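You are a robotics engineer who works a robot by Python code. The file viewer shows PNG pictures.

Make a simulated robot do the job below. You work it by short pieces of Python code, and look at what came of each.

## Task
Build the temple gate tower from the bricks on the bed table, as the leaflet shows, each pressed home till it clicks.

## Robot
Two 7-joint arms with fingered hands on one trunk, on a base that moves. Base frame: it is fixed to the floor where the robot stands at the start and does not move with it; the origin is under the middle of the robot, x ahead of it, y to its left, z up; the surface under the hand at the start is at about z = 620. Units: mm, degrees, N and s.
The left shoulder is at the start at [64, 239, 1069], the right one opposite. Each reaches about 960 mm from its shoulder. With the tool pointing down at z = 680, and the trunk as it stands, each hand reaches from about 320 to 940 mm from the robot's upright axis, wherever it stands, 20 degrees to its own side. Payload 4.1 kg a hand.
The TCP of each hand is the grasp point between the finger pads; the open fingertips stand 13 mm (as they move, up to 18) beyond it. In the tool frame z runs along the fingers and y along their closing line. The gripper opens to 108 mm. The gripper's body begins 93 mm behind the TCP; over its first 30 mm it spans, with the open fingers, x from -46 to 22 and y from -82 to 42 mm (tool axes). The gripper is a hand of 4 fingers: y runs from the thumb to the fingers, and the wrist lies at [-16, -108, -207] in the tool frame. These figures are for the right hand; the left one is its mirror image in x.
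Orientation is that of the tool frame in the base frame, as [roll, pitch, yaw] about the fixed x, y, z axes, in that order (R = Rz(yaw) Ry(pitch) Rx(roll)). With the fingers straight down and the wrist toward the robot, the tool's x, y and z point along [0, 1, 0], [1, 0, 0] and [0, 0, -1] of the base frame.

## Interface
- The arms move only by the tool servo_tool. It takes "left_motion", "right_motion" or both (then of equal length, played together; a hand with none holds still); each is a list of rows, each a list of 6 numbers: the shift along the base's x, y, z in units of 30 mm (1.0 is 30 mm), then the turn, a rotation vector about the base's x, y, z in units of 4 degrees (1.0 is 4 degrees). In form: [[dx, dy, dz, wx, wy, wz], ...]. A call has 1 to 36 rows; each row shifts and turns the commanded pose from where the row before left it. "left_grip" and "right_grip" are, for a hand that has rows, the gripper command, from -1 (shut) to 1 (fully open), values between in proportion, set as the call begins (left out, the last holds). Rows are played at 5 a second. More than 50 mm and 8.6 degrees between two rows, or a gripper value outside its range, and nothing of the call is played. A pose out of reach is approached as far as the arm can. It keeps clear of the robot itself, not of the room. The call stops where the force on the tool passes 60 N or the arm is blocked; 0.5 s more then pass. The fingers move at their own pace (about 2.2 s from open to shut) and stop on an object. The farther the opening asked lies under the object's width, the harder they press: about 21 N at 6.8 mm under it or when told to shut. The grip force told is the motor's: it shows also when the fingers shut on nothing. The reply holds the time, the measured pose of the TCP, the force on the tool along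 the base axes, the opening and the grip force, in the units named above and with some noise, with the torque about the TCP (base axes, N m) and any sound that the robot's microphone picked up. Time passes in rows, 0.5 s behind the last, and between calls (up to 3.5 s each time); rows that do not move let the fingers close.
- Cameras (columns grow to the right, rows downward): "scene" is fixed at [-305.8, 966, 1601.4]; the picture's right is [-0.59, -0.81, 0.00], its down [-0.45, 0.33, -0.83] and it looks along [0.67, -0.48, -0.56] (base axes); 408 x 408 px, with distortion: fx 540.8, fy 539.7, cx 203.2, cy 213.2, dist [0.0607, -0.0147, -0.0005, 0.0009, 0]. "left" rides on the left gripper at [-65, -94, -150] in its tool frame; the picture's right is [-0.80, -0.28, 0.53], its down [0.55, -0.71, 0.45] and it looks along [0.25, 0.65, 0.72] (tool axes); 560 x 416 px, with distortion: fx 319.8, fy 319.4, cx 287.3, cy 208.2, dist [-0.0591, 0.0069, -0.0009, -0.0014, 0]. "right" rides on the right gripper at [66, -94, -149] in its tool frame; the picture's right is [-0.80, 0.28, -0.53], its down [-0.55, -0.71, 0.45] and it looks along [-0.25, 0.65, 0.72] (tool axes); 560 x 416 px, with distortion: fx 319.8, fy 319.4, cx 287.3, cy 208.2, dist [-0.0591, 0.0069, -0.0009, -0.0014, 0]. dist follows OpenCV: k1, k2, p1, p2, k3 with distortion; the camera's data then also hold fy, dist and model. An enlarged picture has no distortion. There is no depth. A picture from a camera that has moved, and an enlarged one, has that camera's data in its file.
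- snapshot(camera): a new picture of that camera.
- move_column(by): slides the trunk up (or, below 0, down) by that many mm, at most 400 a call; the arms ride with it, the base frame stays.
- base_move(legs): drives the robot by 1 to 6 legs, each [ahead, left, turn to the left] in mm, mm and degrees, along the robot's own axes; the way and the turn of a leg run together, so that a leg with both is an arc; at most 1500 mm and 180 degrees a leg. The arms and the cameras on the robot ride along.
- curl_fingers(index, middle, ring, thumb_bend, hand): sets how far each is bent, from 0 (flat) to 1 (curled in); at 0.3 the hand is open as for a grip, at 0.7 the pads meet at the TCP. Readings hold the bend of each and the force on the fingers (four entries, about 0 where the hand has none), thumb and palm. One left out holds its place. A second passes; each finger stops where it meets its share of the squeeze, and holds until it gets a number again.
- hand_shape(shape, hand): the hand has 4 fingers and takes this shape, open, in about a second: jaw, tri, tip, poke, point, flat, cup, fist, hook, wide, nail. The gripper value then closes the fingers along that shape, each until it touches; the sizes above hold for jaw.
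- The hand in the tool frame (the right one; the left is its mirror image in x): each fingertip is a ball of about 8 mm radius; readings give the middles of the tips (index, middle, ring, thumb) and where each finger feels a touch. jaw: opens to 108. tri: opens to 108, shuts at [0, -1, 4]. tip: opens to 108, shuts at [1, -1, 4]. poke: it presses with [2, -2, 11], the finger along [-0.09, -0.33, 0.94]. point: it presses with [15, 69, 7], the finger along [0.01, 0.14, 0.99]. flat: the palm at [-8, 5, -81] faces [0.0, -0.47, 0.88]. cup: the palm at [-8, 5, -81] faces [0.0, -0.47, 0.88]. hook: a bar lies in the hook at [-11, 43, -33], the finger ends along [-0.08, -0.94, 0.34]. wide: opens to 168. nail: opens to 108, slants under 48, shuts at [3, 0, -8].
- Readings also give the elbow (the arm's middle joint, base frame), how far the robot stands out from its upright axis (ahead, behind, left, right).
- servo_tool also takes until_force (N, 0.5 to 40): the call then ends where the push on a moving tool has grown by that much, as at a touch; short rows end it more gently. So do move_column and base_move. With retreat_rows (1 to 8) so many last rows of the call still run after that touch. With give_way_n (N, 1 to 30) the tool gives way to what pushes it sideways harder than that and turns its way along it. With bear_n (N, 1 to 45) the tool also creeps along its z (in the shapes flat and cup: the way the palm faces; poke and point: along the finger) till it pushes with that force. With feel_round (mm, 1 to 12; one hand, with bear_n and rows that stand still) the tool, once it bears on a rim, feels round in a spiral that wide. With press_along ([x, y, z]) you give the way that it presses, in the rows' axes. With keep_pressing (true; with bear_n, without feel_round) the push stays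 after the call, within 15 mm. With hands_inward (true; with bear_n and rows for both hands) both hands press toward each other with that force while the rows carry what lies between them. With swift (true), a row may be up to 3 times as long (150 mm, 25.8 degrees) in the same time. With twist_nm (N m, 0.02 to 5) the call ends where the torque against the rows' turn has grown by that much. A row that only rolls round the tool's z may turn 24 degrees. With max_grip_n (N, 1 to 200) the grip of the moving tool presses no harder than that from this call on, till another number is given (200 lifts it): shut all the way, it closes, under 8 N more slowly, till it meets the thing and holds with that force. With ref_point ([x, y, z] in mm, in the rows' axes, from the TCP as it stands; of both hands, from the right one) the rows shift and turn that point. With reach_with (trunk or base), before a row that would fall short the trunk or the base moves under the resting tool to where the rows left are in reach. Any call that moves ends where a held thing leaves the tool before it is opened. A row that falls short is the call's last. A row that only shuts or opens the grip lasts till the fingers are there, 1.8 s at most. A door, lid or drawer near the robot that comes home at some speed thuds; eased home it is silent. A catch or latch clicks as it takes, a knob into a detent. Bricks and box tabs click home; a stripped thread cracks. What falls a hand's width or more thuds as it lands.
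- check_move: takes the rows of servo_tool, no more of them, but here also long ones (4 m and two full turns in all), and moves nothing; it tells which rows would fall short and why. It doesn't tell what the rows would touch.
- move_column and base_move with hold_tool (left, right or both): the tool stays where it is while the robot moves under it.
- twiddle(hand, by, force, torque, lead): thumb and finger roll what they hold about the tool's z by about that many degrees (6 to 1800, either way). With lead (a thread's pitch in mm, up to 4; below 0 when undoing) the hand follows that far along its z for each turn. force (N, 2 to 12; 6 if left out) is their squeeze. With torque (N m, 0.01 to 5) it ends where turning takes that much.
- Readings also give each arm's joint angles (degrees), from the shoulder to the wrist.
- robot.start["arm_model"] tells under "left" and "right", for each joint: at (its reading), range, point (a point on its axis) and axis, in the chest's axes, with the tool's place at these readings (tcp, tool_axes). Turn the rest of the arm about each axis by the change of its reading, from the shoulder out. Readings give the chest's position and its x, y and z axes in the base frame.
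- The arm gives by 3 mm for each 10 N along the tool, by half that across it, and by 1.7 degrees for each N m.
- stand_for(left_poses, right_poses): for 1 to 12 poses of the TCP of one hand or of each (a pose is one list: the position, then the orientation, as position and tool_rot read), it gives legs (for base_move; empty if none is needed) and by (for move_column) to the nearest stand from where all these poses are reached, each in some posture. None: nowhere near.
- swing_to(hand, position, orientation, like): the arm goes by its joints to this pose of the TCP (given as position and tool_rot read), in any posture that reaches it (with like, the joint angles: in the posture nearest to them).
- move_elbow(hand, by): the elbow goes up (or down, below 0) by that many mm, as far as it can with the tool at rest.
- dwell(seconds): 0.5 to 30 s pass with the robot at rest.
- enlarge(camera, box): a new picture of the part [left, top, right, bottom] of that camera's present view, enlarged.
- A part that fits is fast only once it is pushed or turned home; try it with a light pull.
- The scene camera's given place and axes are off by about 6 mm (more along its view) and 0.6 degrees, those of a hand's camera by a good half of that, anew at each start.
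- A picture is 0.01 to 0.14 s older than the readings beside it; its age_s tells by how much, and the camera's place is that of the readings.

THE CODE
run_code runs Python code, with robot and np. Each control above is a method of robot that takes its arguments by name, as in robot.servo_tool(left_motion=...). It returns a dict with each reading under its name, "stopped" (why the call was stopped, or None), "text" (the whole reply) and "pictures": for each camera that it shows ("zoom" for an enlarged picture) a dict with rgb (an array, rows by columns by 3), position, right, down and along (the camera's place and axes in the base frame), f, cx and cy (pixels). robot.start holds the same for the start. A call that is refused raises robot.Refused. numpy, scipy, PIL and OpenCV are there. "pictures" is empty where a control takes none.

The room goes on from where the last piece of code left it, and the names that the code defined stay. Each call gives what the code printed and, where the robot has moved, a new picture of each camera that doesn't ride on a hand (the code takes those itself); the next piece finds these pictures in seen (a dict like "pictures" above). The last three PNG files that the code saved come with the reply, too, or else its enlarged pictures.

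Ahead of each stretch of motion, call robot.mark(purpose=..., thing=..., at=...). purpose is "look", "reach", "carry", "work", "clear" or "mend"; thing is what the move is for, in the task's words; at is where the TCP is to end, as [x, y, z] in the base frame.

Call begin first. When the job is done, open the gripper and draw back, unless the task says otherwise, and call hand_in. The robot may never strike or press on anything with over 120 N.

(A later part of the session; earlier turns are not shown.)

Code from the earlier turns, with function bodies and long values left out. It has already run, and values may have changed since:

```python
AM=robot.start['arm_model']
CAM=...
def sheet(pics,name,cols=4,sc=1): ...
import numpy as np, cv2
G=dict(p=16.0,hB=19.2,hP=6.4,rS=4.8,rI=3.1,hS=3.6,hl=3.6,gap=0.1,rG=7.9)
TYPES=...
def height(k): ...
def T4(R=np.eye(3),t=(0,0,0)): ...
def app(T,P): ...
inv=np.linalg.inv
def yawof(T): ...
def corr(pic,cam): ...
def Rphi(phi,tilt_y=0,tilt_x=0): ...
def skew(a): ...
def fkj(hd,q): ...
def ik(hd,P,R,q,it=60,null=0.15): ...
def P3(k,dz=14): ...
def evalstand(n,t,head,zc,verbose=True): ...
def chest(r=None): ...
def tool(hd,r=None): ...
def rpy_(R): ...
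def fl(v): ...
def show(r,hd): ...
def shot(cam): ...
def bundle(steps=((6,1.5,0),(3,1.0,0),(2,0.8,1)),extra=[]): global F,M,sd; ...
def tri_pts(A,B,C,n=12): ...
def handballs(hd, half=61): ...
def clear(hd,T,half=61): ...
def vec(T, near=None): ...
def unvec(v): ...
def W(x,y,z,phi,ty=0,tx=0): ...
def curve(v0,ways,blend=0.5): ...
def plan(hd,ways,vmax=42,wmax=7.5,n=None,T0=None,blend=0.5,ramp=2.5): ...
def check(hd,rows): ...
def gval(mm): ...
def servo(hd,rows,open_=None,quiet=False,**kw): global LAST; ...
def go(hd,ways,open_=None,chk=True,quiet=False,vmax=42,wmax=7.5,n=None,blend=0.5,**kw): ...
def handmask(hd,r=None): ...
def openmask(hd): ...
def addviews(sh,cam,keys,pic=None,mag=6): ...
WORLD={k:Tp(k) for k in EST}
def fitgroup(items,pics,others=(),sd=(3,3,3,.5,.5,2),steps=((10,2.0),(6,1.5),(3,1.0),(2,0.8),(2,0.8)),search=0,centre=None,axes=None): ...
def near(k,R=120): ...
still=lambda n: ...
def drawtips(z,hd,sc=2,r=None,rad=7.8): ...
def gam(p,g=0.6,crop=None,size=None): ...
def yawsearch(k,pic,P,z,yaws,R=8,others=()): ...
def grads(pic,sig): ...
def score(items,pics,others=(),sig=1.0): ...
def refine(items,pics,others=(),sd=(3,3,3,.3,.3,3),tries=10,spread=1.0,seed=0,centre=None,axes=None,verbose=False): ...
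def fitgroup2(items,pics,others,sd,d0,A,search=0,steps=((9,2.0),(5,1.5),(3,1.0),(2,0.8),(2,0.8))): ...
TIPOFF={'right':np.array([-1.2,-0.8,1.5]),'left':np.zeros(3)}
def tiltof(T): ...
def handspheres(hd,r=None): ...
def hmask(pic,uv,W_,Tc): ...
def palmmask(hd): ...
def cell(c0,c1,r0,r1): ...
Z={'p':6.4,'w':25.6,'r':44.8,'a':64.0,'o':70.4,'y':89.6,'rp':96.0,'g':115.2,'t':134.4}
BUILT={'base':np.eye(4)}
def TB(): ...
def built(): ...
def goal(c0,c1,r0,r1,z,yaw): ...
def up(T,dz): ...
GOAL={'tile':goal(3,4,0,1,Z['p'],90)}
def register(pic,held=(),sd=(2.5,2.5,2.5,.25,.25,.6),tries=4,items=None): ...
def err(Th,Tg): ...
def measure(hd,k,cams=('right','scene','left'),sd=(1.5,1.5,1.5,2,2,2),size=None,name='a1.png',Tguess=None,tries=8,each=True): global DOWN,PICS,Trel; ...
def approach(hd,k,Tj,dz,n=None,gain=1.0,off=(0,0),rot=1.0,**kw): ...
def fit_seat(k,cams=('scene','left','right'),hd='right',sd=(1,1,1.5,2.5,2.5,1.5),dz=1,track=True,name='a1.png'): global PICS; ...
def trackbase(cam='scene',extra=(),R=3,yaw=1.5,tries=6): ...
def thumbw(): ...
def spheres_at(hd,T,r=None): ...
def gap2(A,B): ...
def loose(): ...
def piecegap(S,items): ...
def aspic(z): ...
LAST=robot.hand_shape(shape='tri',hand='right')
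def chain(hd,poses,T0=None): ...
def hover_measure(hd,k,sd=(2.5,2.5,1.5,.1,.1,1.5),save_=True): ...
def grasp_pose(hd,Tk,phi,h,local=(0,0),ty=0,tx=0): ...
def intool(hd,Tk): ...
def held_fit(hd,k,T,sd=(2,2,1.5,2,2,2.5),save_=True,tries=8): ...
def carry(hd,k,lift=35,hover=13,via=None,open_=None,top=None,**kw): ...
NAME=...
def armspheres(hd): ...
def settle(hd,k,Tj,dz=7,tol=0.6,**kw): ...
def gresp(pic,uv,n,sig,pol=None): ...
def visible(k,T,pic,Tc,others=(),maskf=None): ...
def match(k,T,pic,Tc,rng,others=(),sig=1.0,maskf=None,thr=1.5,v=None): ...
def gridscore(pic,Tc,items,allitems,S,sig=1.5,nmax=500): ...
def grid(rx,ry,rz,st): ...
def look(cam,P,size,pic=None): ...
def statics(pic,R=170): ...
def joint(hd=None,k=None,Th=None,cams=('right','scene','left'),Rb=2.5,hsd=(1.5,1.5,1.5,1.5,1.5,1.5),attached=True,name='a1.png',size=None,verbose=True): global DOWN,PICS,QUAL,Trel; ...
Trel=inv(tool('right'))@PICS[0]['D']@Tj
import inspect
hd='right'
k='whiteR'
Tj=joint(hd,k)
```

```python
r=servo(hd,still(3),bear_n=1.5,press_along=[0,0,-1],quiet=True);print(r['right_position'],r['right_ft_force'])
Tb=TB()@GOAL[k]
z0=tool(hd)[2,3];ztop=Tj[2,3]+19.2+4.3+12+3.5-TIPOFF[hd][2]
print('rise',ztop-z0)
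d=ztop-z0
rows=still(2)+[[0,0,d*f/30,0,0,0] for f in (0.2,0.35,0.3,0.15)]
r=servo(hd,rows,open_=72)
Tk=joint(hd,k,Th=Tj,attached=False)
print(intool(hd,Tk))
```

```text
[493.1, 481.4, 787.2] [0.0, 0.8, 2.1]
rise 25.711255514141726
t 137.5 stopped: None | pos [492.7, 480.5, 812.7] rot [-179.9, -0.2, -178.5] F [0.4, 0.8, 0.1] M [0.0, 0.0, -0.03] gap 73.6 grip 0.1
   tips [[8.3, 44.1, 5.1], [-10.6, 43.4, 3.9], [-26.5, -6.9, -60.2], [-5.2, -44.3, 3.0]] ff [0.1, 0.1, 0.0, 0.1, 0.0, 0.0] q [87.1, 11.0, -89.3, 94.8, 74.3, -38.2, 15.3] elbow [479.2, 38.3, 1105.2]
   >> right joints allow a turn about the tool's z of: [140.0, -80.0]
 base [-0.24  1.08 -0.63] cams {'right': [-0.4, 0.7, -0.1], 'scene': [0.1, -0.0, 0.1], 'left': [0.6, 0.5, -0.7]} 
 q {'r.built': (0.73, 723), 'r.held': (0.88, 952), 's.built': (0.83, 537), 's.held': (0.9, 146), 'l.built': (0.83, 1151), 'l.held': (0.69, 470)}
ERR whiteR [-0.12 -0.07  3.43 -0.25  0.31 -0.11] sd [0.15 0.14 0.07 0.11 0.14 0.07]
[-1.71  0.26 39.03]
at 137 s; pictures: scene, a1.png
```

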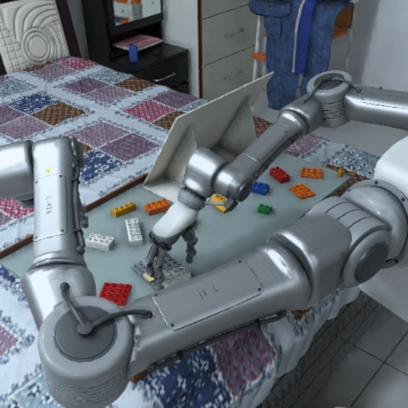

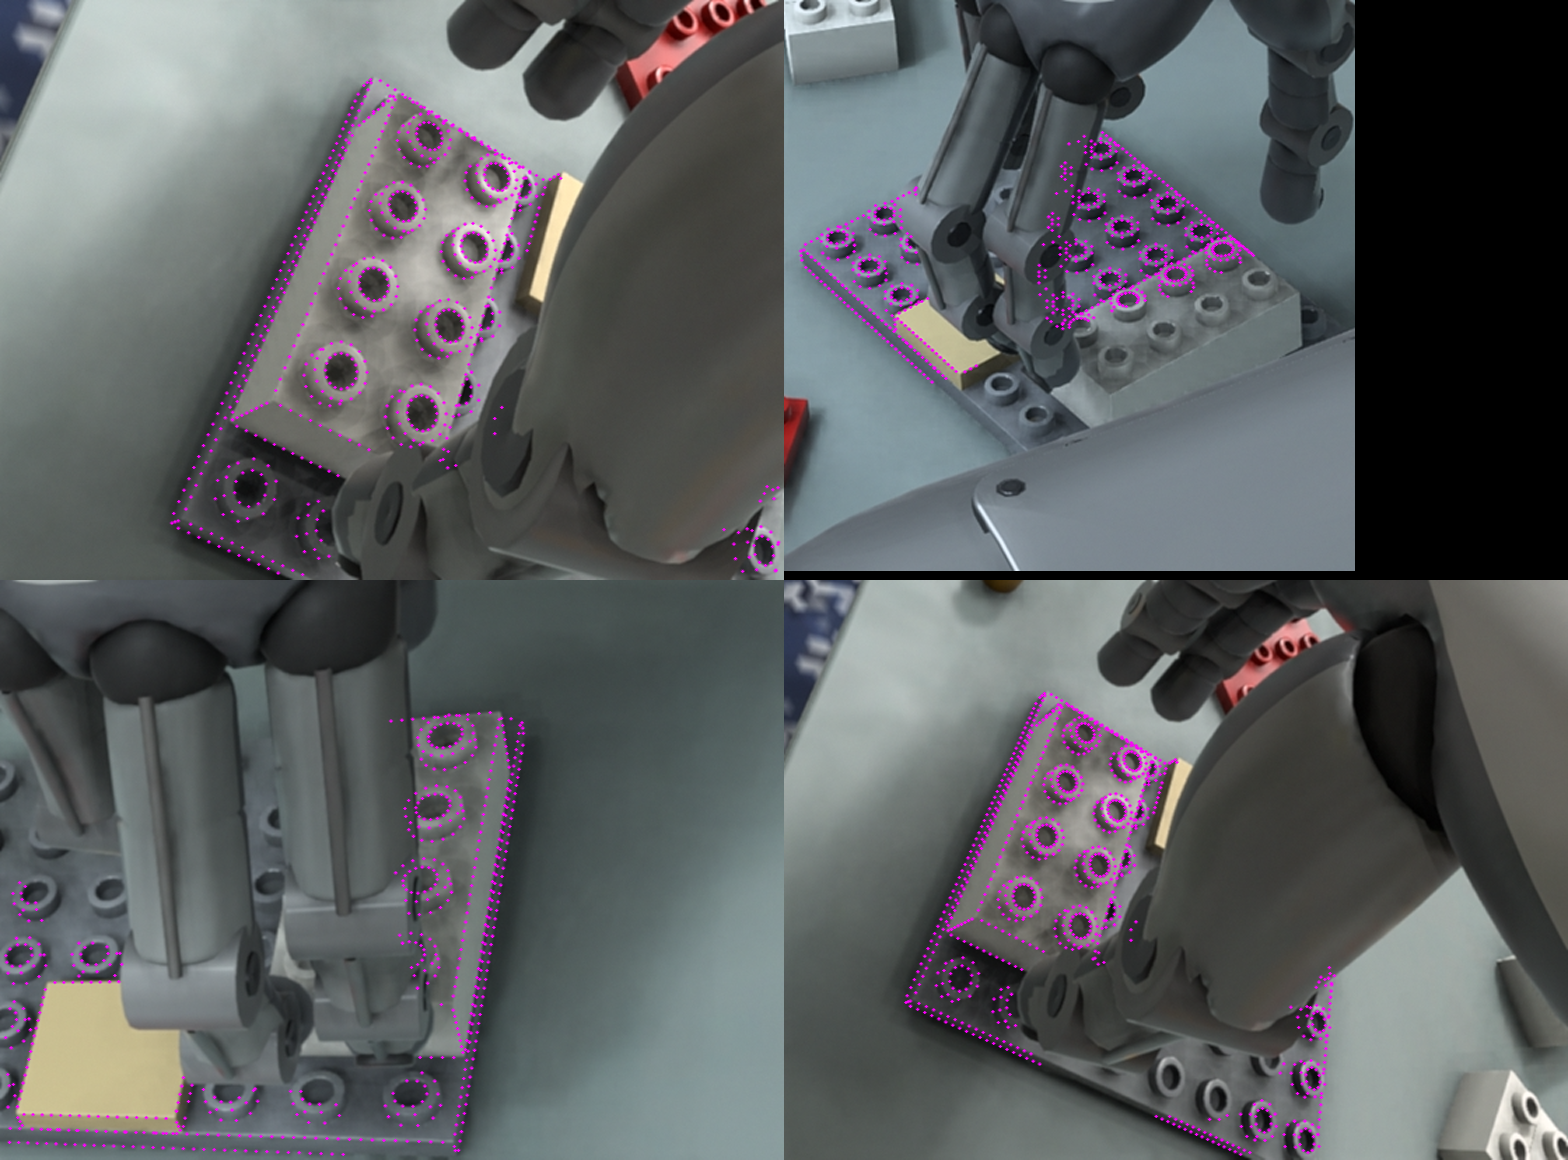

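```python
robot.mark(purpose='work',thing=NAME[k],at=fl(tool(hd)[:3,3]-[0,0,9]))
r=servo(hd,still(9),open_=32,bear_n=22,press_along=[0,0,-1])
sheet([look('right',app(TB()@GOAL[k],[0,0,14]),110),look('left',app(TB()@GOAL[k],[0,0,14]),110),look('scene',app(TB()@GOAL[k],[0,0,14]),110)],'a1.png',3)
```

```text
t 140.6 stopped: None | pos [493.3, 481.4, 806.2] rot [179.4, -0.1, -178.4] F [-0.2, -2.0, 22.6] M [0.14, 0.12, -0.04] gap 32.0 grip 0.0
   tips [[8.8, 22.1, 3.9], [-9.1, 24.0, 3.0], [-27.5, -8.5, -59.6], [-0.6, -23.9, 2.5]] ff [13.3, 1.9, 0.1, 0.0, 7.1, 0.0] q [86.0, 10.7, -89.5, 94.0, 73.6, -37.4, 14.8] elbow [475.8, 38.4, 1097.5]
   >> left_mean force: [-0.03, 0.08, -0.01]
   >> right_mean force: [-0.1, -0.66, 15.85]
   >> right_touch: [[11.6, 22.1, 11.6], [-7.9, 21.4, 11.8], -, [-4.3, -26.1, 12.3]]
   >> right joints allow a turn about the tool's z of: [130.0, -80.0]
   >> heard: click
at 141 s; pictures: scene, a1.png
```

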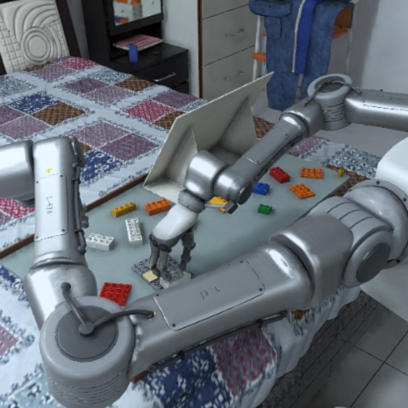

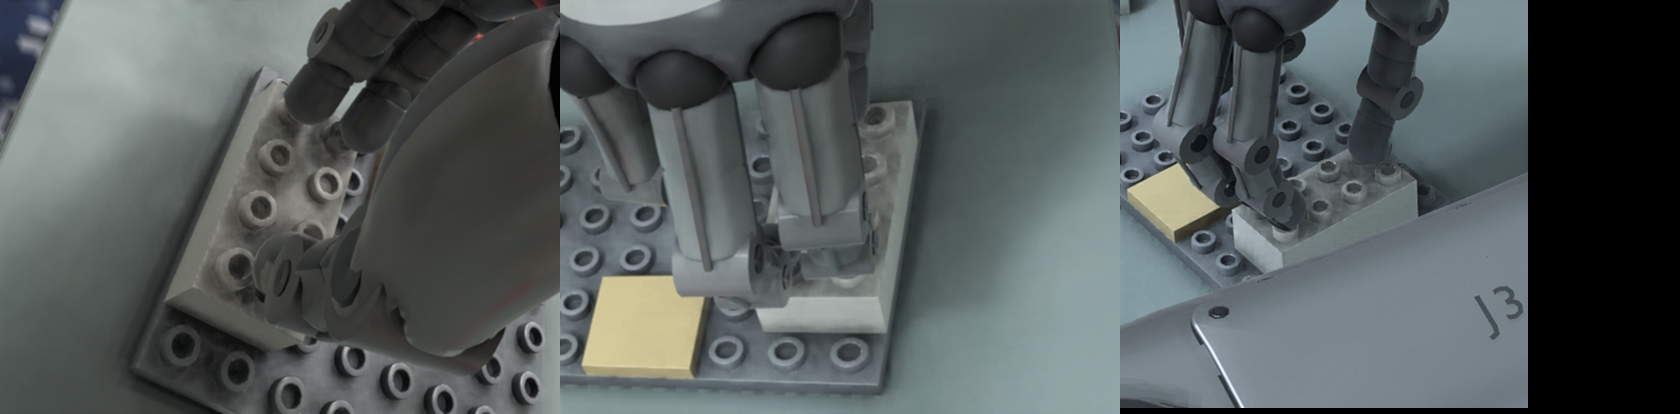

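```python
robot.mark(purpose='clear',thing=NAME[k],at=fl(tool(hd)[:3,3]+[0,0,30]))
r=servo(hd,[[0,0,f/30,0,0,0] for f in (5,9,10,8)])
Tk=joint(hd,k,Th=TB()@GOAL[k],attached=False)
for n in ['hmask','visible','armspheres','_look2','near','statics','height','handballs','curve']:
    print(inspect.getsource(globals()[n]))
print(CAM)
```

```text
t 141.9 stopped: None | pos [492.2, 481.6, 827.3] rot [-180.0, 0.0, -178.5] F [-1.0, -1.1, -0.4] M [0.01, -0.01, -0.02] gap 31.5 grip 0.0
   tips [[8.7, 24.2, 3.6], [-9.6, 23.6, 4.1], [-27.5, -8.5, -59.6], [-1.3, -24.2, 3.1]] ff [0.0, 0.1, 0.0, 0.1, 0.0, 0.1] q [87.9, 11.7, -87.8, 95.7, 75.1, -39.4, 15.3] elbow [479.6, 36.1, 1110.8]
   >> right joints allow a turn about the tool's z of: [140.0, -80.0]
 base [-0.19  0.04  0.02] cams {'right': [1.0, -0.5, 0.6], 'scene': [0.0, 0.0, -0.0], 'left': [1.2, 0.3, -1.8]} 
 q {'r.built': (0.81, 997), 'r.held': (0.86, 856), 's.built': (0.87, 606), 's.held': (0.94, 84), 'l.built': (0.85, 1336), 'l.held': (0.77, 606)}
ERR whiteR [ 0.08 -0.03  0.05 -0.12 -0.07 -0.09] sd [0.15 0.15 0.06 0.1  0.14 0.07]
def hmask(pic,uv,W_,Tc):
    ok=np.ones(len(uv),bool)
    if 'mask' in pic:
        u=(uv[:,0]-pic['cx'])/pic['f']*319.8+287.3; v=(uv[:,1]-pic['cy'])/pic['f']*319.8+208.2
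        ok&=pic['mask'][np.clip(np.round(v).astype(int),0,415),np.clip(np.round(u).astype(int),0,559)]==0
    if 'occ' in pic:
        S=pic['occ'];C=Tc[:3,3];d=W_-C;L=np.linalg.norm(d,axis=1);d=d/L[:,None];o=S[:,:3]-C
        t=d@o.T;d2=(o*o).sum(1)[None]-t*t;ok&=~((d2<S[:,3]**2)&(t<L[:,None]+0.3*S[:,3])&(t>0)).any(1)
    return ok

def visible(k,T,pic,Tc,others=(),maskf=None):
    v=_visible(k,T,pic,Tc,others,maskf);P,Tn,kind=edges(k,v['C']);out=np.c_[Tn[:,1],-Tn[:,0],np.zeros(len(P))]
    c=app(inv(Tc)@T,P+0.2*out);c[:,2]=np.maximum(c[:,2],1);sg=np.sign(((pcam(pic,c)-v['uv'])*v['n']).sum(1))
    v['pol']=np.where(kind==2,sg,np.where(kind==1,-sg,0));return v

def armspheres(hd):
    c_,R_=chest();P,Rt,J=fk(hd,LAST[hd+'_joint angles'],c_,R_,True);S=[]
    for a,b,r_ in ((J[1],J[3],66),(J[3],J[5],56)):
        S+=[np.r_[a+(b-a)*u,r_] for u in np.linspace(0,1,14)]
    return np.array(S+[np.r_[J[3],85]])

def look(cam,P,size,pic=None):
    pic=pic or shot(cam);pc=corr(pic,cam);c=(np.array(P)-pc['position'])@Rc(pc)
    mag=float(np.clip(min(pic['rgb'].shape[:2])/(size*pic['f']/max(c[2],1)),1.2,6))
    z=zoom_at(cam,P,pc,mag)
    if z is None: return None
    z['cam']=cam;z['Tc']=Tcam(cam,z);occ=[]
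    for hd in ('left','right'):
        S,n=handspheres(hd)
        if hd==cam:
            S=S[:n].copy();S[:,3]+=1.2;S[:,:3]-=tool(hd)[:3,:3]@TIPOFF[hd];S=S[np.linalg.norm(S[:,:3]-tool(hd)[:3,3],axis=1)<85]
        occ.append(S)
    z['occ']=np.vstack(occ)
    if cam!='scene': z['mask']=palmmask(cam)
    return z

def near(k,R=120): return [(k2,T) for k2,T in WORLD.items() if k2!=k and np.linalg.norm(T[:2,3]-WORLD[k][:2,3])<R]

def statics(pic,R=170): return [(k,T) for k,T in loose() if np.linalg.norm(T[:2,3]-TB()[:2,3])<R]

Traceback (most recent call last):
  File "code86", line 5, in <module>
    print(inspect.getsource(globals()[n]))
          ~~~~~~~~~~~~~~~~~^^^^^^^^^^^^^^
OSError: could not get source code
at 142 s; pictures: scene, a1.png
```

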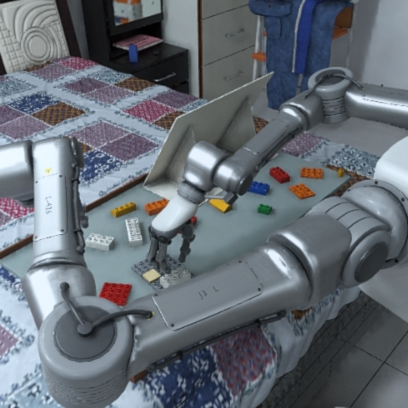

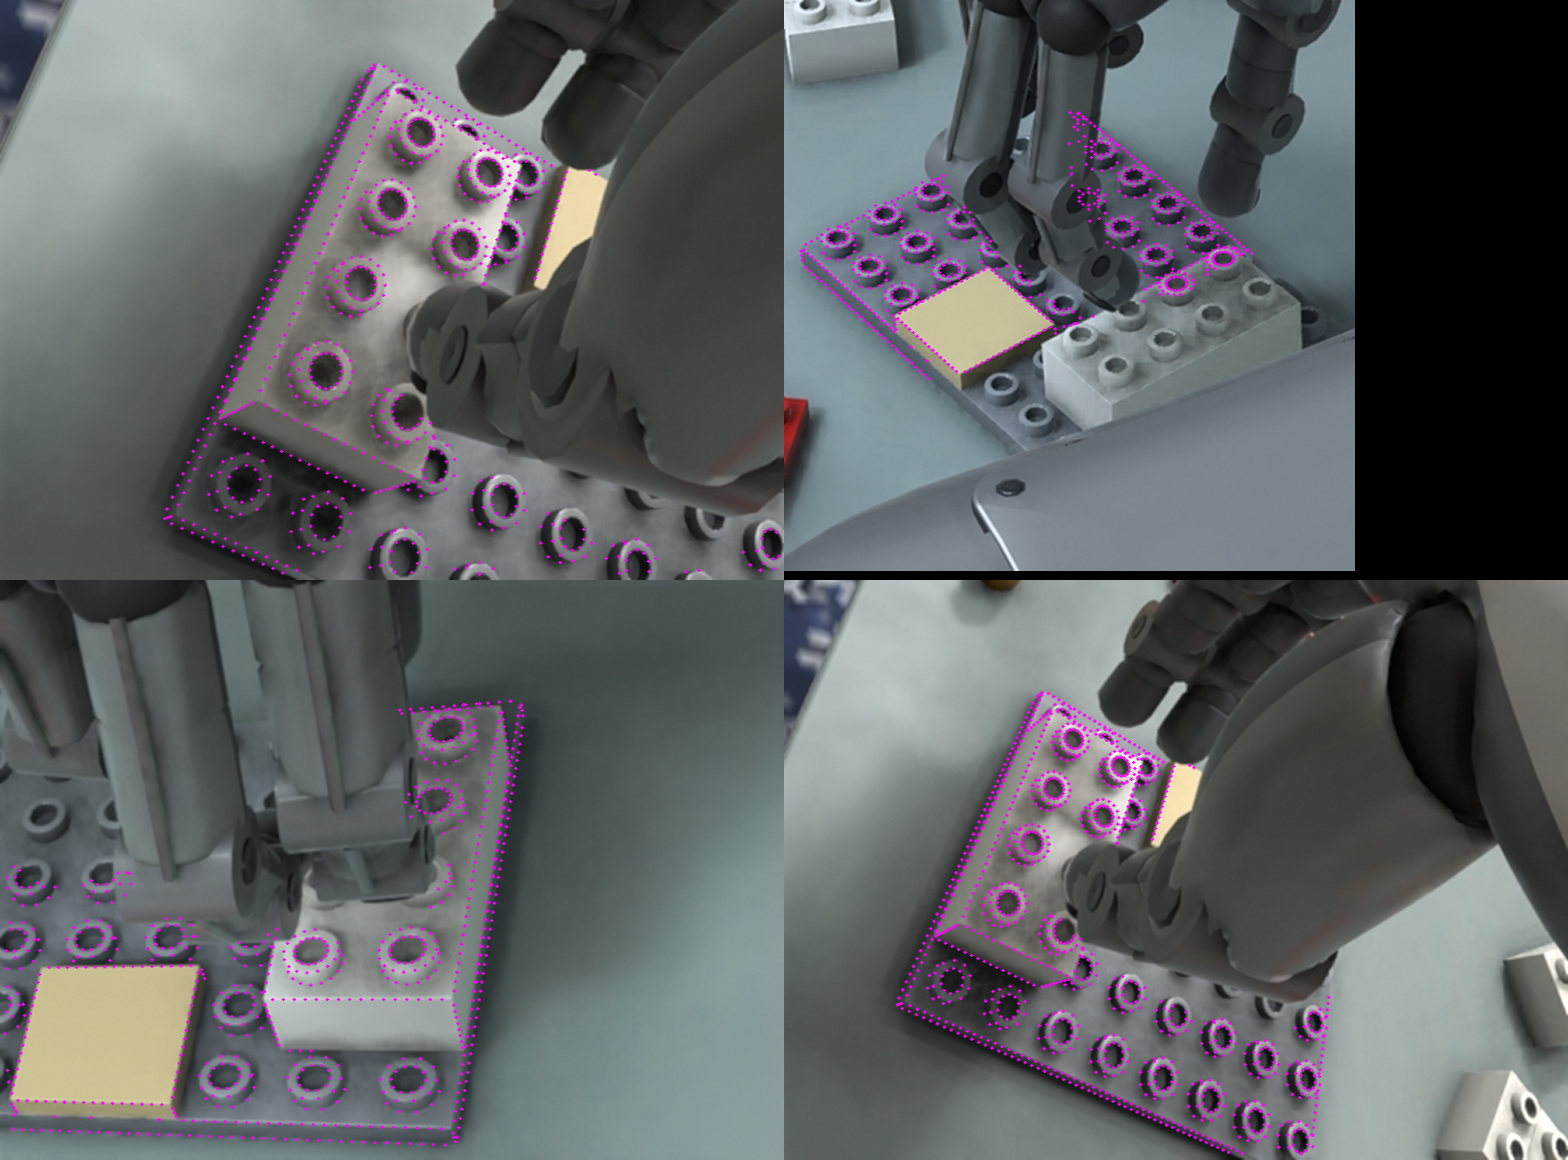

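```python
import time
BUILT['whiteR']=GOAL['whiteR'];HELD=None
print(CAM)
for k_ in WORLD:
    if k_ not in BUILT: print(k_,TYPES[k_],WORLD[k_][:2,3].round(1),round(yawof(WORLD[k_]),1))
print(vec(GOAL['whiteR']),yawof(GOAL['whiteR']),yawof(TB()))
print('redL short',chain('right',[W(560,400,860,60),W(658,337,820,31),W(658,337,785,31),W(600,330,880,31),W(493,480,840,4),W(493,480,812,4)]))
print('far short',chain('right',[W(560,400,860,60),W(589,486,840,4),W(589,486,812,4)]))
print('far long',chain('right',[W(589,486,840,94),W(589,486,812,94)]))
print('clear redL',clear('right',unvec(W(658,337,785,31)),31),clear('right',unvec(W(658,337,785,121)),47))
print('clear redR',clear('right',unvec(W(698,-28,785,80)),31),clear('right',unvec(W(698,-28,785,-10)),47))
```

```text
{'left': (array([ -64.2 ,  -93.23, -150.48]), array([[-0.8 ,  0.55,  0.25],
       [-0.28, -0.7 ,  0.65],
       [ 0.53,  0.45,  0.72]])), 'right': (array([  66.94,  -93.56, -148.75]), array([[-0.8 , -0.55, -0.25],
       [ 0.28, -0.71,  0.65],
       [-0.53,  0.45,  0.72]]))}
rplate ('plate', 4, 4) [544.  610.8] 46.4
greenL ('slope', 2, 2) [449.2 661.5] 175.9
goldA ('round', 1, 1) [442.6 561.9] 0.0
goldB ('round', 1, 1) [598.6 677.9] 0.0
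goldC ('round', 1, 1) [819.1 652.9] 0.0
archA ('arch', 6, 2) [710.3 668.3] 50.8
whiteL ('brick', 2, 4) [726.2 551.8] 126.1
archB ('arch', 6, 2) [711.9 463.6] 156.6
yelL ('slope', 2, 4) [824.1 432.3] 1.5
orange ('brick', 2, 4) [772.1 353.8] 171.7
redL ('brick', 2, 4) [658.  337.1] 31.1
yelR ('slope', 2, 4) [681.8 205.7] 92.2
blue ('brick', 2, 4) [684.3  72. ] 117.8
greenR ('slope', 2, 2) [592.5 122.6] -60.3
redR ('brick', 2, 4) [698.5 -27.9] 80.2
oplA ('plate', 3, 4) [600.3 -23.7] 78.7
oplB ('plate', 3, 4) [ 656.1 -118.4] 132.7
goldD ('round', 1, 1) [ 596.2 -178.3] 0.0
[-48.    0.    6.4  90.  180.    0. ] 0.0 3.27317127409954
redL short every row is in reach
far short every row is in reach
far long every row is in reach
clear redL 103.9995750597306 -21.02464009837179
clear redR 82.80476071210022 41.61174681541135
at 142 s; pictures: scene
```

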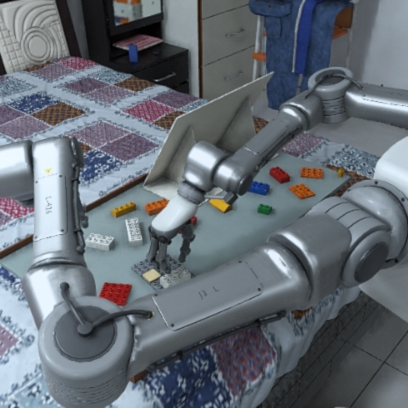

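```python
def reach(hd,k,phi,width,via=(),h=15.5,above=32,ty=0,tx=0,extra=13,local=(0,0),measure=True,**kw):
    g=grasp_pose(hd,WORLD[k],phi,h,local,ty,tx);a=g.copy();a[2]+=above
    robot.mark(purpose='reach',thing=NAME[k],at=fl(g[:3]))
    ways=list(via)+[a];rows,Ts=plan(hd,ways,**{x:kw[x] for x in ('vmax','wmax') if x in kw})
    other='left' if hd=='right' else 'right';So=spheres_at(other,tool(other))
    g1=min(gap2(spheres_at(hd,T),So) for T in Ts);g2=min(piecegap(spheres_at(hd,T),loose()+built()) for T in Ts[1:])
    print('gaps: other hand',round(g1),'fingers',g2,'rows',len(rows));assert g1>25 and g2[0]>3
    go(hd,ways,open_=width+extra,**kw)
    if measure:
        Tk=hover_measure(hd,k);print(' in tool',intool(hd,Tk));return Tk
def viewscore(hw,Tw,hd,Td,P):
    """share of points P that the camera of the waiting hand hw sees, and their distance"""
    C=app(Tw,[CAM[hw][0]])[0];Rc_=Tw[:3,:3]@CAM[hw][1];c=(P-C)@Rc_
    ok=(c[:,2]>0)&(np.abs(c[:,0]/c[:,2])<0.78)&(np.abs(c[:,1]/c[:,2])<0.56)
    S=np.vstack([spheres_at(hw,Tw)[:-1],spheres_at(hd,Td)])
    ok&=hmask({'occ':S},np.zeros((len(P),2)),P,T4(t=C));return round(ok.mean(),2),round(np.linalg.norm(P.mean(0)-C))
def boxpts(k,T,n=4):
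    t,nx,ny=TYPES[k];return app(T,[[x,y,z] for x in np.linspace(-nx*8,nx*8,n) for y in np.linspace(-ny*8,ny*8,n) for z in (0,height(k))])
hd='right';k='redL'
Tk=reach(hd,k,31.1,32,via=[W(540,445,850,75)])
```

```text
gaps: other hand 113 fingers (np.float64(14.4), 'redL') rows 11
t 144.7 stopped: None | pos [658.8, 336.4, 814.9] rot [180.0, 0.0, 121.3] F [-0.7, 0.2, 0.5] M [0.0, -0.01, 0.03] gap 43.9 grip 0.1
   tips [[8.3, 30.2, 4.2], [-9.3, 30.4, 3.9], [-27.5, -8.5, -59.6], [-2.6, -29.8, 2.9]] ff [0.0, 0.0, 0.1, 0.0, 0.0, 0.1] q [77.4, 23.8, -85.4, 95.7, 42.6, -59.9, 70.3] elbow [474.4, -60.9, 1064.5]
   >> right joints allow a turn about the tool's z of: [120.0, -110.0]
  redL seen [ 1.01  0.27  0.07 -0.03 -0.01 -0.09] (np.float64(4.31), 0.93, 382)
 in tool [-0.49 -0.1  50.99]
at 145 s; pictures: scene, a1.png
```

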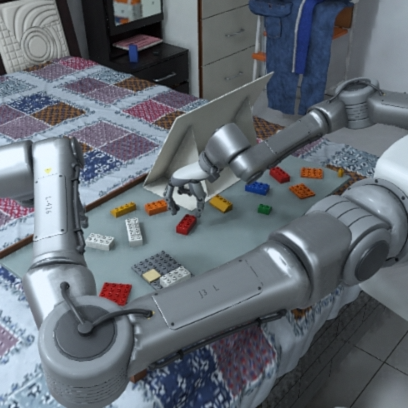

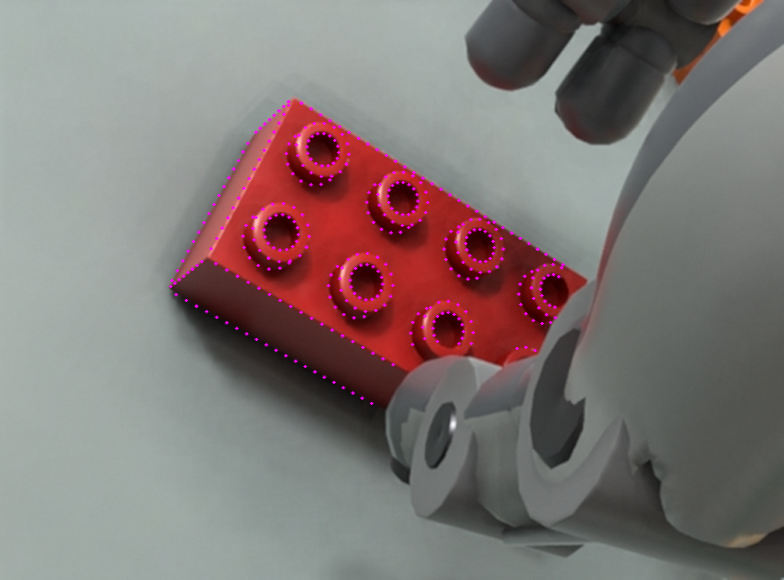

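```python
def grip(hd,k,Tk,phi0,width,h=14.5,squeeze=9,ty=0,tx=0,local=(0,0),gn=13):
    global Trel,HELD
    y=yawof(Tk);phi=phi0 if TYPES[k][0]=='round' else y+90*round((phi0-y)/90)
    g=grasp_pose(hd,Tk,phi,h,local,ty,tx)
    go(hd,[g],vmax=10,quiet=True,until_force=6);assert LAST['stopped'] is None,LAST['stopped']
    print(' down',LAST[hd+'_position'],'want',g[:3].round(1))
    servo(hd,still(3),open_=width-squeeze,max_grip_n=gn)
    Th=held_fit(hd,k,Tk);Trel=inv(tool(hd))@Th;HELD=k;HOLD[hd]=(k,Trel.copy());return Th
HOLD={'left':None,'right':None}
def loose(): return [(k,T) for k,T in WORLD.items() if k not in BUILT and k!=HELD and all(v is None or v[0]!=k for v in HOLD.values())]
Th=grip('right','redL',Tk,31,32)
GOAL['whiteL']=goal(0,1,1,4,Z['p'],0)
P=np.vstack([boxpts('whiteL',TB()@GOAL['whiteL']),boxpts('base',TB())])
for phL in (-86,4):
    Td=unvec(W(589,486,800,phL));res=[]
    for x in range(440,661,30):
        for y in range(220,381,30):
            for z in (850,880,910):
                for ph in (10,20,31,45,60):
                    Tw=unvec(W(x,y,z,ph));s,d=viewscore('right',Tw,'left',Td,P)
                    g=gap2(spheres_at('right',Tw),spheres_at('left',Td))
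                    det=np.linalg.norm(Tw[:3,3]-[658,337,820])+np.linalg.norm(Tw[:3,3]-[493,480,850])
                    if g>50: res.append((round(s-d/1500-det/1500-abs(ph-20)/400,2),s,d,round(g),round(det),x,y,z,ph))
    print(phL);[print('  ',a) for a in sorted(res,reverse=True)[:6]]
```

```text
down [657.7, 336.2, 782.5] want [658.4 336.8 782.1]
t 148.2 stopped: None | pos [657.7, 336.1, 782.4] rot [-179.9, 0.1, 121.0] F [0.9, -0.1, 0.9] M [0.01, -0.02, 0.02] gap 28.0 grip 13.2
   tips [[8.5, 21.4, 4.2], [-10.1, 20.7, 4.2], [-26.9, -7.8, -66.2], [-1.4, -22.2, 2.9]] ff [5.6, 5.5, 0.0, 0.0, 11.1, 0.0] q [74.4, 22.2, -86.5, 93.2, 39.4, -58.7, 70.8] elbow [471.6, -57.0, 1044.9]
   >> left_mean force: [0.06, 0.1, -0.11]
   >> right_mean force: [-0.04, -0.18, 0.24]
   >> right_touch: [[10.2, 15.0, 4.1], [-10.0, 13.9, 3.5], -, [-0.7, -16.8, 3.1]]
   >> right joints allow a turn about the tool's z of: [110.0, -40.0]
 held redL [-0.74 -0.17 -0.18  0.18 -0.14 -0.96] (np.float64(4.3), 0.91, 314) in tool [-0.53  0.3  18.66]
-86
   (np.float64(0.59), np.float64(1.0), 315, 62, 306, 470, 370, 850, 20)
   (np.float64(0.57), np.float64(1.0), 306, 63, 306, 470, 370, 850, 10)
   (np.float64(0.56), np.float64(1.0), 344, 57, 310, 500, 370, 910, 20)
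   (np.float64(0.56), np.float64(1.0), 337, 69, 316, 470, 370, 880, 20)
   (np.float64(0.56), np.float64(1.0), 324, 79, 332, 470, 340, 850, 20)
   (np.float64(0.55), np.float64(1.0), 335, 89, 345, 440, 370, 850, 20)
4
   (np.float64(0.53), np.float64(1.0), 319, 63, 289, 560, 310, 850, 45)
   (np.float64(0.51), np.float64(1.0), 340, 65, 303, 560, 310, 880, 45)
   (np.float64(0.51), np.float64(0.98), 306, 61, 245, 590, 340, 850, 60)
   (np.float64(0.5), np.float64(1.0), 325, 78, 275, 590, 310, 850, 60)
   (np.float64(0.5), np.float64(0.94), 316, 52, 308, 530, 310, 850, 31)
   (np.float64(0.49), np.float64(1.0), 338, 87, 328, 560, 280, 850, 45)
at 148 s; pictures: scene, a1.png
```

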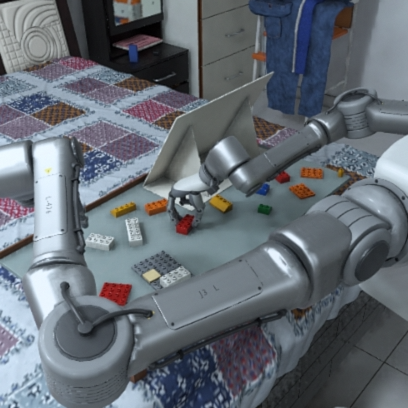

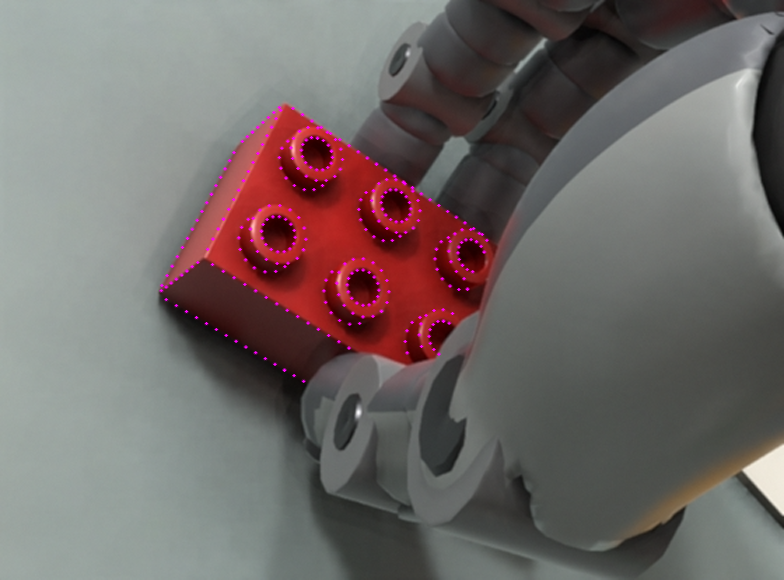

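```python
print('whiteL short',chain('left',[W(726,552,815,-54),W(726,552,783,-54),W(680,520,840,-30),W(589,486,820,3),W(589,486,790,3)]))
print('whiteL long',chain('left',[W(726,552,815,36),W(726,552,783,36),W(680,520,840,-30),W(589,486,820,-87),W(589,486,790,-87)]))
print('archA short',chain('left',[W(710,668,815,-39),W(710,668,783,-39),W(541,467,870,-87),W(541,467,828,-87)]))
print('archB long',chain('left',[W(712,464,815,-23.4),W(712,464,783,-23.4),W(541,499,870,3),W(541,499,828,3)]))
print('archB short',chain('left',[W(712,464,815,-113.4),W(712,464,783,-113.4),W(541,467,870,-87),W(541,467,828,-87)]))
print('archA long',chain('left',[W(710,668,815,50.8),W(710,668,783,50.8),W(541,499,870,3),W(541,499,828,3)]))
print('R archB short',chain('right',[W(658,337,830,31),W(712,464,815,66.6),W(712,464,783,66.6)]))
print('R archB long',chain('right',[W(658,337,830,31),W(712,464,815,-23.4),W(712,464,783,-23.4)]))
print('yelL',chain('left',[W(824,432,815,-88.5),W(824,432,783,-88.5)]))
print('yelL short',chain('left',[W(824,432,815,1.5),W(824,432,783,1.5)]))
print('orange',chain('left',[W(772,354,815,-98),W(772,354,783,-98)]),clear('left',unvec(W(772,354,783,-98)),47),clear('left',unvec(W(772,354,783,-8)),31),clear('right',unvec(W(772,354,783,-8)),31))
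print('goldC',chain('left',[W(819,653,815,0),W(819,653,783,0)]))
```

```text
whiteL short every row is in reach
whiteL long every row is in reach
archA short every row is in reach
archB long every row is in reach
archB short every row is in reach
archA long every row is in reach
R archB short every row is in reach
R archB long right hand would fall short: row 2, 3 (row 2: the arm is stretched; short by 5.0 mm and 2.0 degrees; the last pose is in reach with the trunk moved by -100.0 mm; with reach_with the robot looks for a 
yelL left hand would fall short: row 1, 2 (row 1: the arm is stretched; short by 26.0 mm and 2.0 degrees; no clear posture reaches the last pose from here; it does with the base 100.0 mm ahead and 0.0 to t
yelL short every row is in reach
orange every row is in reach 21.38445546590858 26.36554120335417 14.091085530300099
goldC every row is in reach
at 148 s; pictures: scene
```

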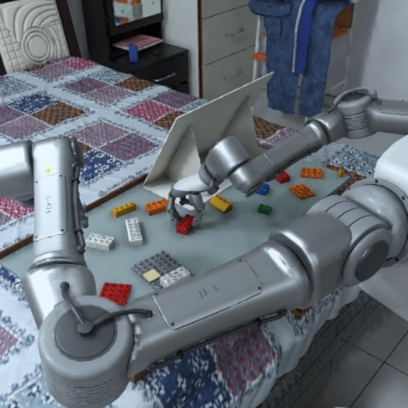

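```python
def use(hd):
    global Trel,HELD
    HELD,Trel=HOLD[hd] if HOLD[hd] else (None,None)
def keep(hd): HOLD[hd]=(HELD,Trel.copy())
def bring(hd,wait,lift=35,via=(),**kw):
    k,Tr=HOLD[hd];robot.mark(purpose='carry',thing=NAME[k],at=fl(wait[:3]))
    a=vec(tool(hd));a[2]+=lift;ways=[a]+list(via)+[wait];rows,Ts=plan(hd,ways,vmax=36,wmax=7)
    other='left' if hd=='right' else 'right';So=spheres_at(other,tool(other));P=boxpts(k,np.eye(4),7);P=P[P[:,2]==0]
    Tn=[T for T in Ts if np.linalg.norm(T[:2,3]-a[:2])>3]
    g1=min(gap2(spheres_at(hd,T),So) for T in Ts);g2=min(piecegap(spheres_at(hd,T),loose()+built()) for T in Tn);g3=min(piecegap(np.c_[app(T@Tr,P),np.zeros(len(P))],loose()+built()) for T in Tn)
    print('gaps: other hand',round(g1),'fingers',g2,'piece',g3);assert g1>25 and g2[0]>3 and g3[0]>4
    return go(hd,ways,vmax=36,wmax=7,**kw)
RWAIT=W(545,305,850,38)
bring('right',RWAIT)
Th=held_fit('right','redL',tool('right')@HOLD['right'][1],save_=False);HOLD['right']=('redL',inv(tool('right'))@Th)
hd='left';k='whiteL';use(hd)
robot.mark(purpose='reach',thing=NAME[k],at=[726,552,783])
LAST=robot.hand_shape(shape='tri',hand='left');print(LAST['left_fingertips'])
Tk=reach(hd,k,-53.9,32,via=[W(680,580,860,-52)])
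```

```text
gaps: other hand 262 fingers (np.float64(90.8), 'orange') piece (np.float64(77.5), 'yelR')
t 150.1 stopped: None | pos [546.4, 303.8, 851.0] rot [-179.9, 0.0, 128.1] F [-0.6, 0.0, -0.2] M [0.02, 0.02, -0.01] gap 27.4 grip 13.0
   tips [[10.8, 20.9, 4.6], [-8.9, 19.4, 3.8], [-27.5, -3.7, -70.9], [-1.4, -22.2, 2.9]] ff [5.6, 5.9, 0.0, 0.0, 11.4, 0.0] q [76.8, 32.4, -85.0, 120.9, 39.0, -68.9, 76.2] elbow [467.9, -117.4, 1079.7]
   >> right_touch: [[9.9, 15.5, 3.8], [-9.2, 15.2, 4.2], -, [-1.2, -16.1, 3.4]]
   >> right joints allow a turn about the tool's z of: [100.0, -230.0]
 held redL [-2.73 -0.04 -0.79 -0.08  0.04  0.15] (np.float64(4.28), 0.95, 310) in tool [ 1.12 -1.87 19.45]
[[-10.4, 61.2, 4.5], [8.3, 62.2, 3.9], [27.6, -8.7, -55.3], [6.9, -61.6, 2.3]]
gaps: other hand 204 fingers (np.float64(21.0), 'archA') rows 10
t 154.4 stopped: None | pos [724.9, 552.5, 816.8] rot [179.9, 0.1, 36.2] F [0.7, -0.4, 0.3] M [0.02, -0.01, -0.01] gap 44.0 grip 0.1
   tips [[-9.5, 29.7, 4.1], [8.4, 30.0, 3.2], [26.4, -8.0, -59.8], [2.7, -29.1, 3.8]] ff [0.0, 0.0, 0.1, 0.0, 0.1, 0.0] q [43.1, 52.7, -28.9, 84.8, 82.2, -69.9, -29.2] elbow [333.6, 707.9, 989.1]
   >> right_touch: [[9.8, 15.4, 4.2], [-9.4, 14.8, 4.2], -, [-1.2, -16.8, 2.4]]
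   >> left joints allow a turn about the tool's z of: [60.0, -130.0]
  whiteL seen [ 0.47 -0.76  0.73 -0.05 -0.01 -0.07] (np.float64(3.22), 0.82, 404)
 in tool [ 0.62  2.16 50.93]
at 154 s; pictures: scene, a1.png
```

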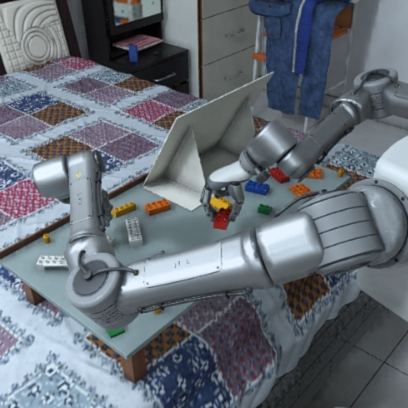

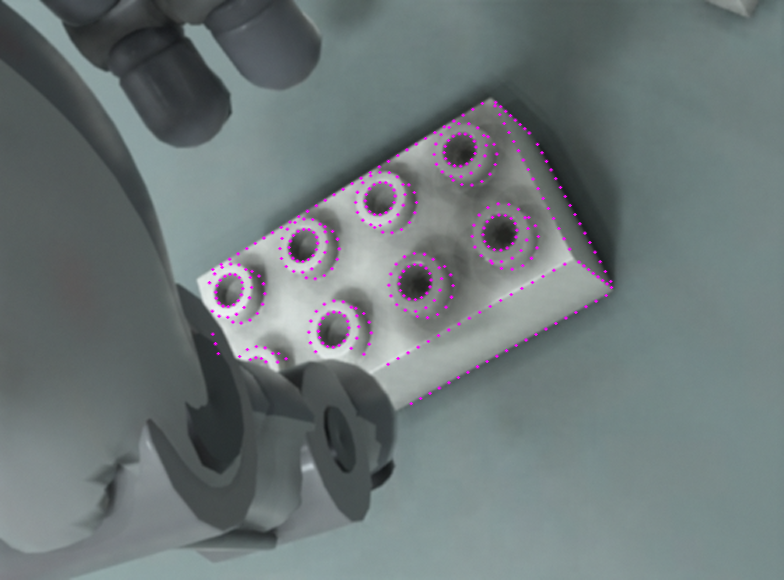

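```python
Th=grip(hd,k,Tk,-53.9,32,h=15.5)
def setgoal(k,c0,c1,r0,r1,z,phi,sym=180):
    """seat of the held piece k, turned so that the hand ends near heading phi"""
    base=0 if (c1-c0+1)==TYPES[k][1] else 90
    best=None
    for yw in range(base,base+360,sym):
        Gk=goal(c0,c1,r0,r1,z,yw);p=vec(TB()@Gk@inv(Trel))[3];e=abs((p-phi+180)%360-180)
        if best is None or e<best[0]: best=(e,Gk,p)
    GOAL[k]=best[1];print('goal',k,'hand heading',round(best[2],1),'yaw',round(yawof(best[1])));assert best[0]<20
setgoal(k,0,1,1,4,Z['p'],3)
r=carry(hd,k,lift=35,hover=13)
Tj=joint(hd,k,cams=('left','scene','right'));keep(hd)
```

```text
down [726.4, 550.5, 784.8] want [725.8 550.4 785.1]
t 157.9 stopped: None | pos [726.4, 550.6, 784.7] rot [179.9, 0.1, 36.2] F [0.7, 0.6, -1.1] M [0.03, -0.02, 0.0] gap 28.0 grip 13.1
   tips [[-9.5, 19.6, 4.2], [9.7, 20.7, 3.4], [26.8, -6.5, -66.6], [1.3, -22.0, 3.0]] ff [6.6, 5.5, 0.1, 0.1, 12.1, 0.0] q [41.8, 50.9, -29.8, 82.5, 81.0, -67.7, -31.5] elbow [331.9, 702.6, 975.1]
   >> left_mean force: [0.12, -0.16, 0.14]
   >> left_touch: [[-10.5, 14.8, 4.2], [9.3, 14.3, 3.7], -, [1.2, -16.2, 3.4]]
   >> right_mean force: [-0.24, 0.17, -0.21]
   >> right_touch: [[9.9, 15.6, 3.9], [-9.7, 14.9, 4.1], -, [-0.8, -16.6, 2.8]]
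   >> left joints allow a turn about the tool's z of: [60.0, -190.0]
 held whiteL [-0.68  0.27  0.45 -0.63  0.04 -1.15] (np.float64(3.13), 0.83, 328) in tool [ 0.09 -0.82 18.38]
goal whiteL hand heading 4.6 yaw 180
gaps: other hand 60 fingers (np.float64(14.2), 'base') piece (np.float64(8.7), 'base') stand 197
t 160.8 stopped: None | pos [590.6, 488.4, 802.3] rot [-179.2, -0.3, 94.5] F [-0.1, 0.4, -0.1] M [0.01, -0.02, 0.0] gap 27.5 grip 13.4
   tips [[-9.5, 19.6, 4.2], [9.8, 20.7, 4.6], [27.1, -3.9, -71.4], [1.3, -22.0, 3.0]] ff [6.9, 5.3, 0.0, 0.0, 12.1, 0.0] q [23.2, 48.0, -32.1, 126.7, 25.2, -89.7, 56.7] elbow [244.9, 708.6, 892.9]
   >> left_touch: [[-9.6, 15.0, 3.9], [10.1, 14.5, 5.0], -, [1.4, -17.2, 3.1]]
   >> right_touch: [[9.0, 14.4, 3.9], [-8.8, 14.9, 4.3], -, [-0.6, -15.9, 2.2]]
   >> left joints allow a turn about the tool's z of: [240.0, -40.0]
 in hand [-0.87 -2.36 -0.66  1.17  0.95  0.14] (np.float64(3.39), 0.86, 333)
 base [ 0.08 -0.09  0.05] cams {'left': [-0.1, 1.1, -0.8], 'scene': [0.0, -0.0, 0.0], 'right': [1.4, 0.3, 0.6]} 
 q {'l.built': (0.83, 1149), 'l.held': (0.88, 656), 's.built': (0.32, 300), 's.held': (1.0, 8), 'r.built': (0.86, 1862), 'r.held': (0.89, 756)}
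ERR whiteL [-0.41  0.32 11.22  1.18  1.05  0.02] sd [0.17 0.15 0.09 0.11 0.16 0.1 ]
at 161 s; pictures: scene, a1.png
```

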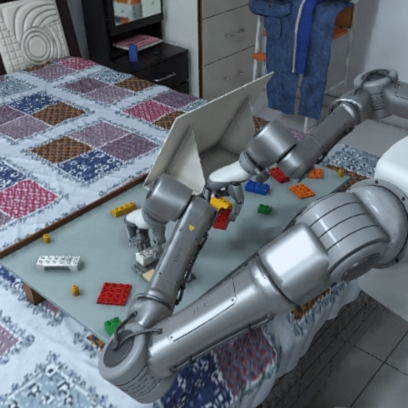

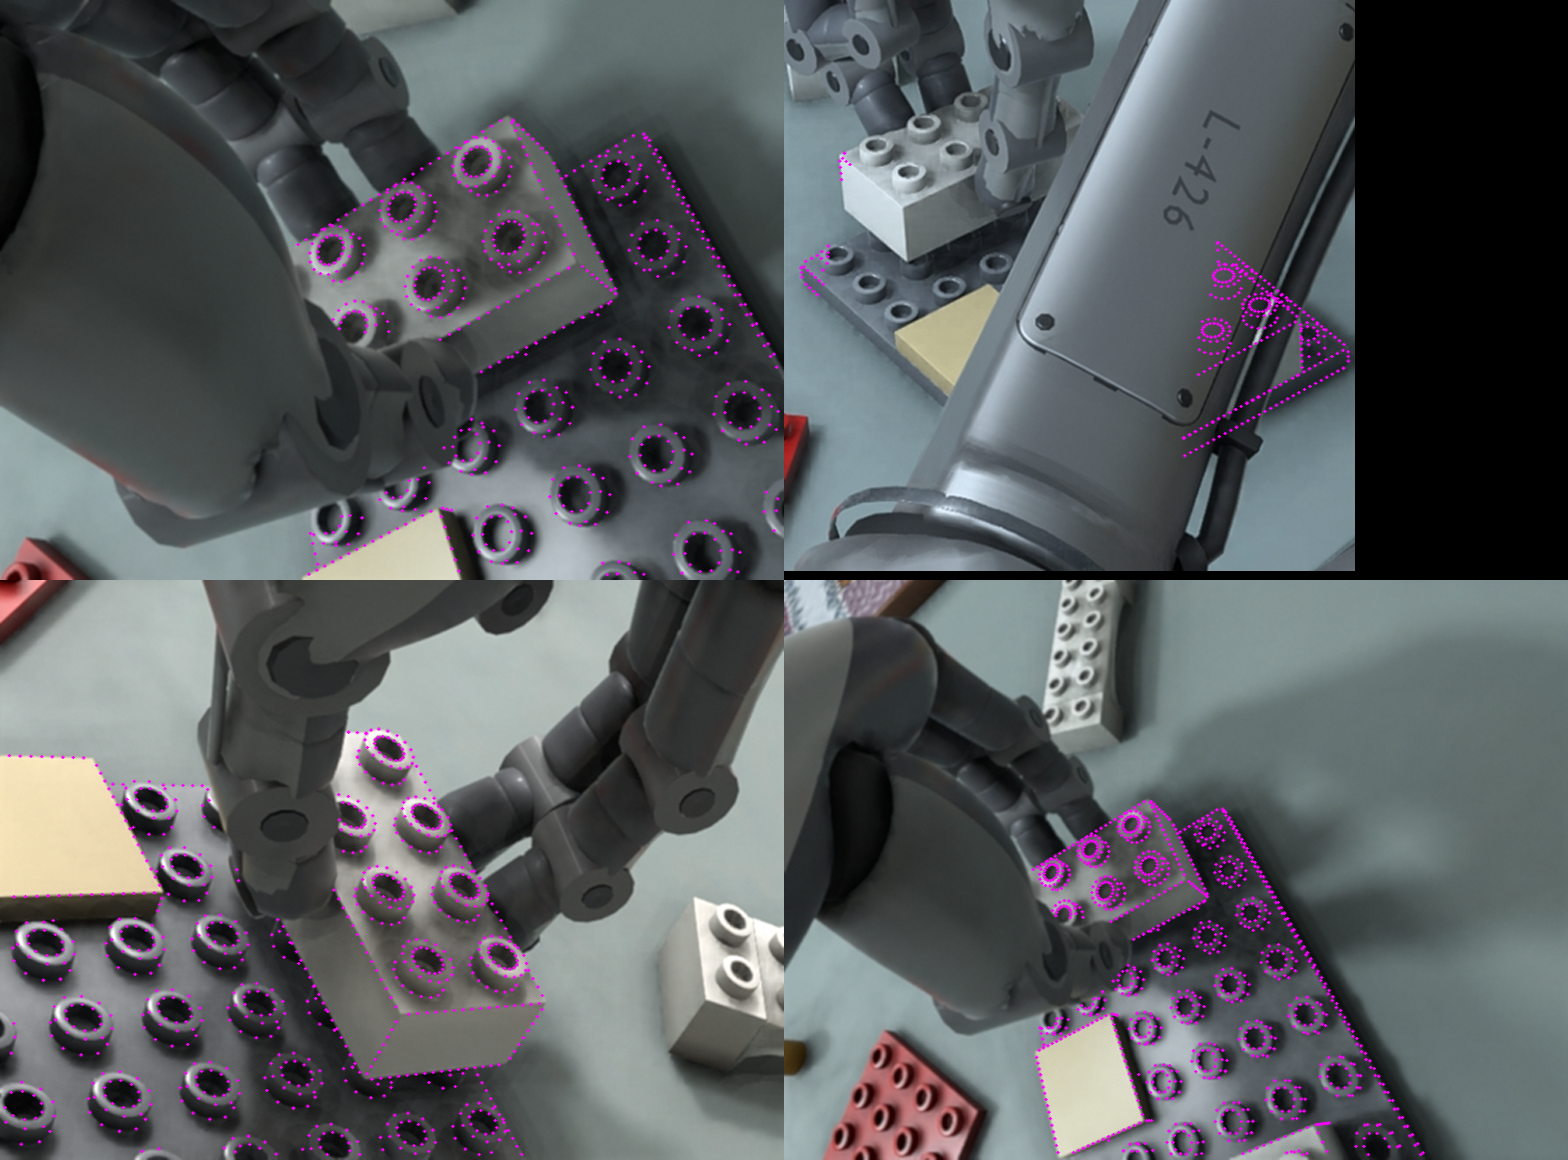

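```python
print(AM['left']['range'])
r=approach(hd,k,Tj,6,vmax=3)
Tj=joint(hd,k,cams=('left','right'),Rb=1.5);keep(hd)
```

```text
[[-66.0, 170.0], [-23.0, 147.0], [-147.0, 147.0], [2.0, 144.0], [-164.0, 164.0], [-115.0, 115.0], [-172.0, 172.0]]
t 162.1 stopped: None | pos [589.0, 486.5, 796.9] rot [179.7, 0.9, 94.2] F [-0.1, 0.0, -1.0] M [0.04, -0.01, -0.01] gap 27.4 grip 13.7
   tips [[-9.5, 19.6, 4.2], [8.5, 19.9, 3.6], [27.1, -3.9, -71.4], [1.3, -23.2, 2.5]] ff [6.5, 5.1, 0.0, 0.0, 11.6, 0.0] q [21.6, 48.0, -31.7, 126.7, 24.1, -87.2, 56.7] elbow [235.3, 711.5, 884.2]
   >> left_touch: [[-9.0, 13.8, 2.6], [9.1, 14.8, 3.4], -, [1.4, -17.0, 3.0]]
   >> right_touch: [[9.9, 14.7, 3.7], [-8.9, 15.9, 4.0], -, [-0.6, -15.5, 3.1]]
   >> left joints allow a turn about the tool's z of: [240.0, -40.0]
 in hand [-0.    2.32  0.09 -0.78 -0.03 -0.28] (np.float64(3.38), 0.88, 330)
 base [ 0.12  0.24 -0.07] cams {'left': [1.1, 0.9, -0.6], 'right': [1.4, 0.5, 0.5]} 
 q {'l.built': (0.83, 1059), 'l.held': (0.86, 652), 'r.built': (0.86, 1846), 'r.held': (0.89, 786)}
ERR whiteL [-0.55 -0.01  6.18 -0.66 -0.06 -0.58] sd [0.34 0.35 0.12 0.11 0.16 0.12]
at 162 s; pictures: scene, a1.png
```

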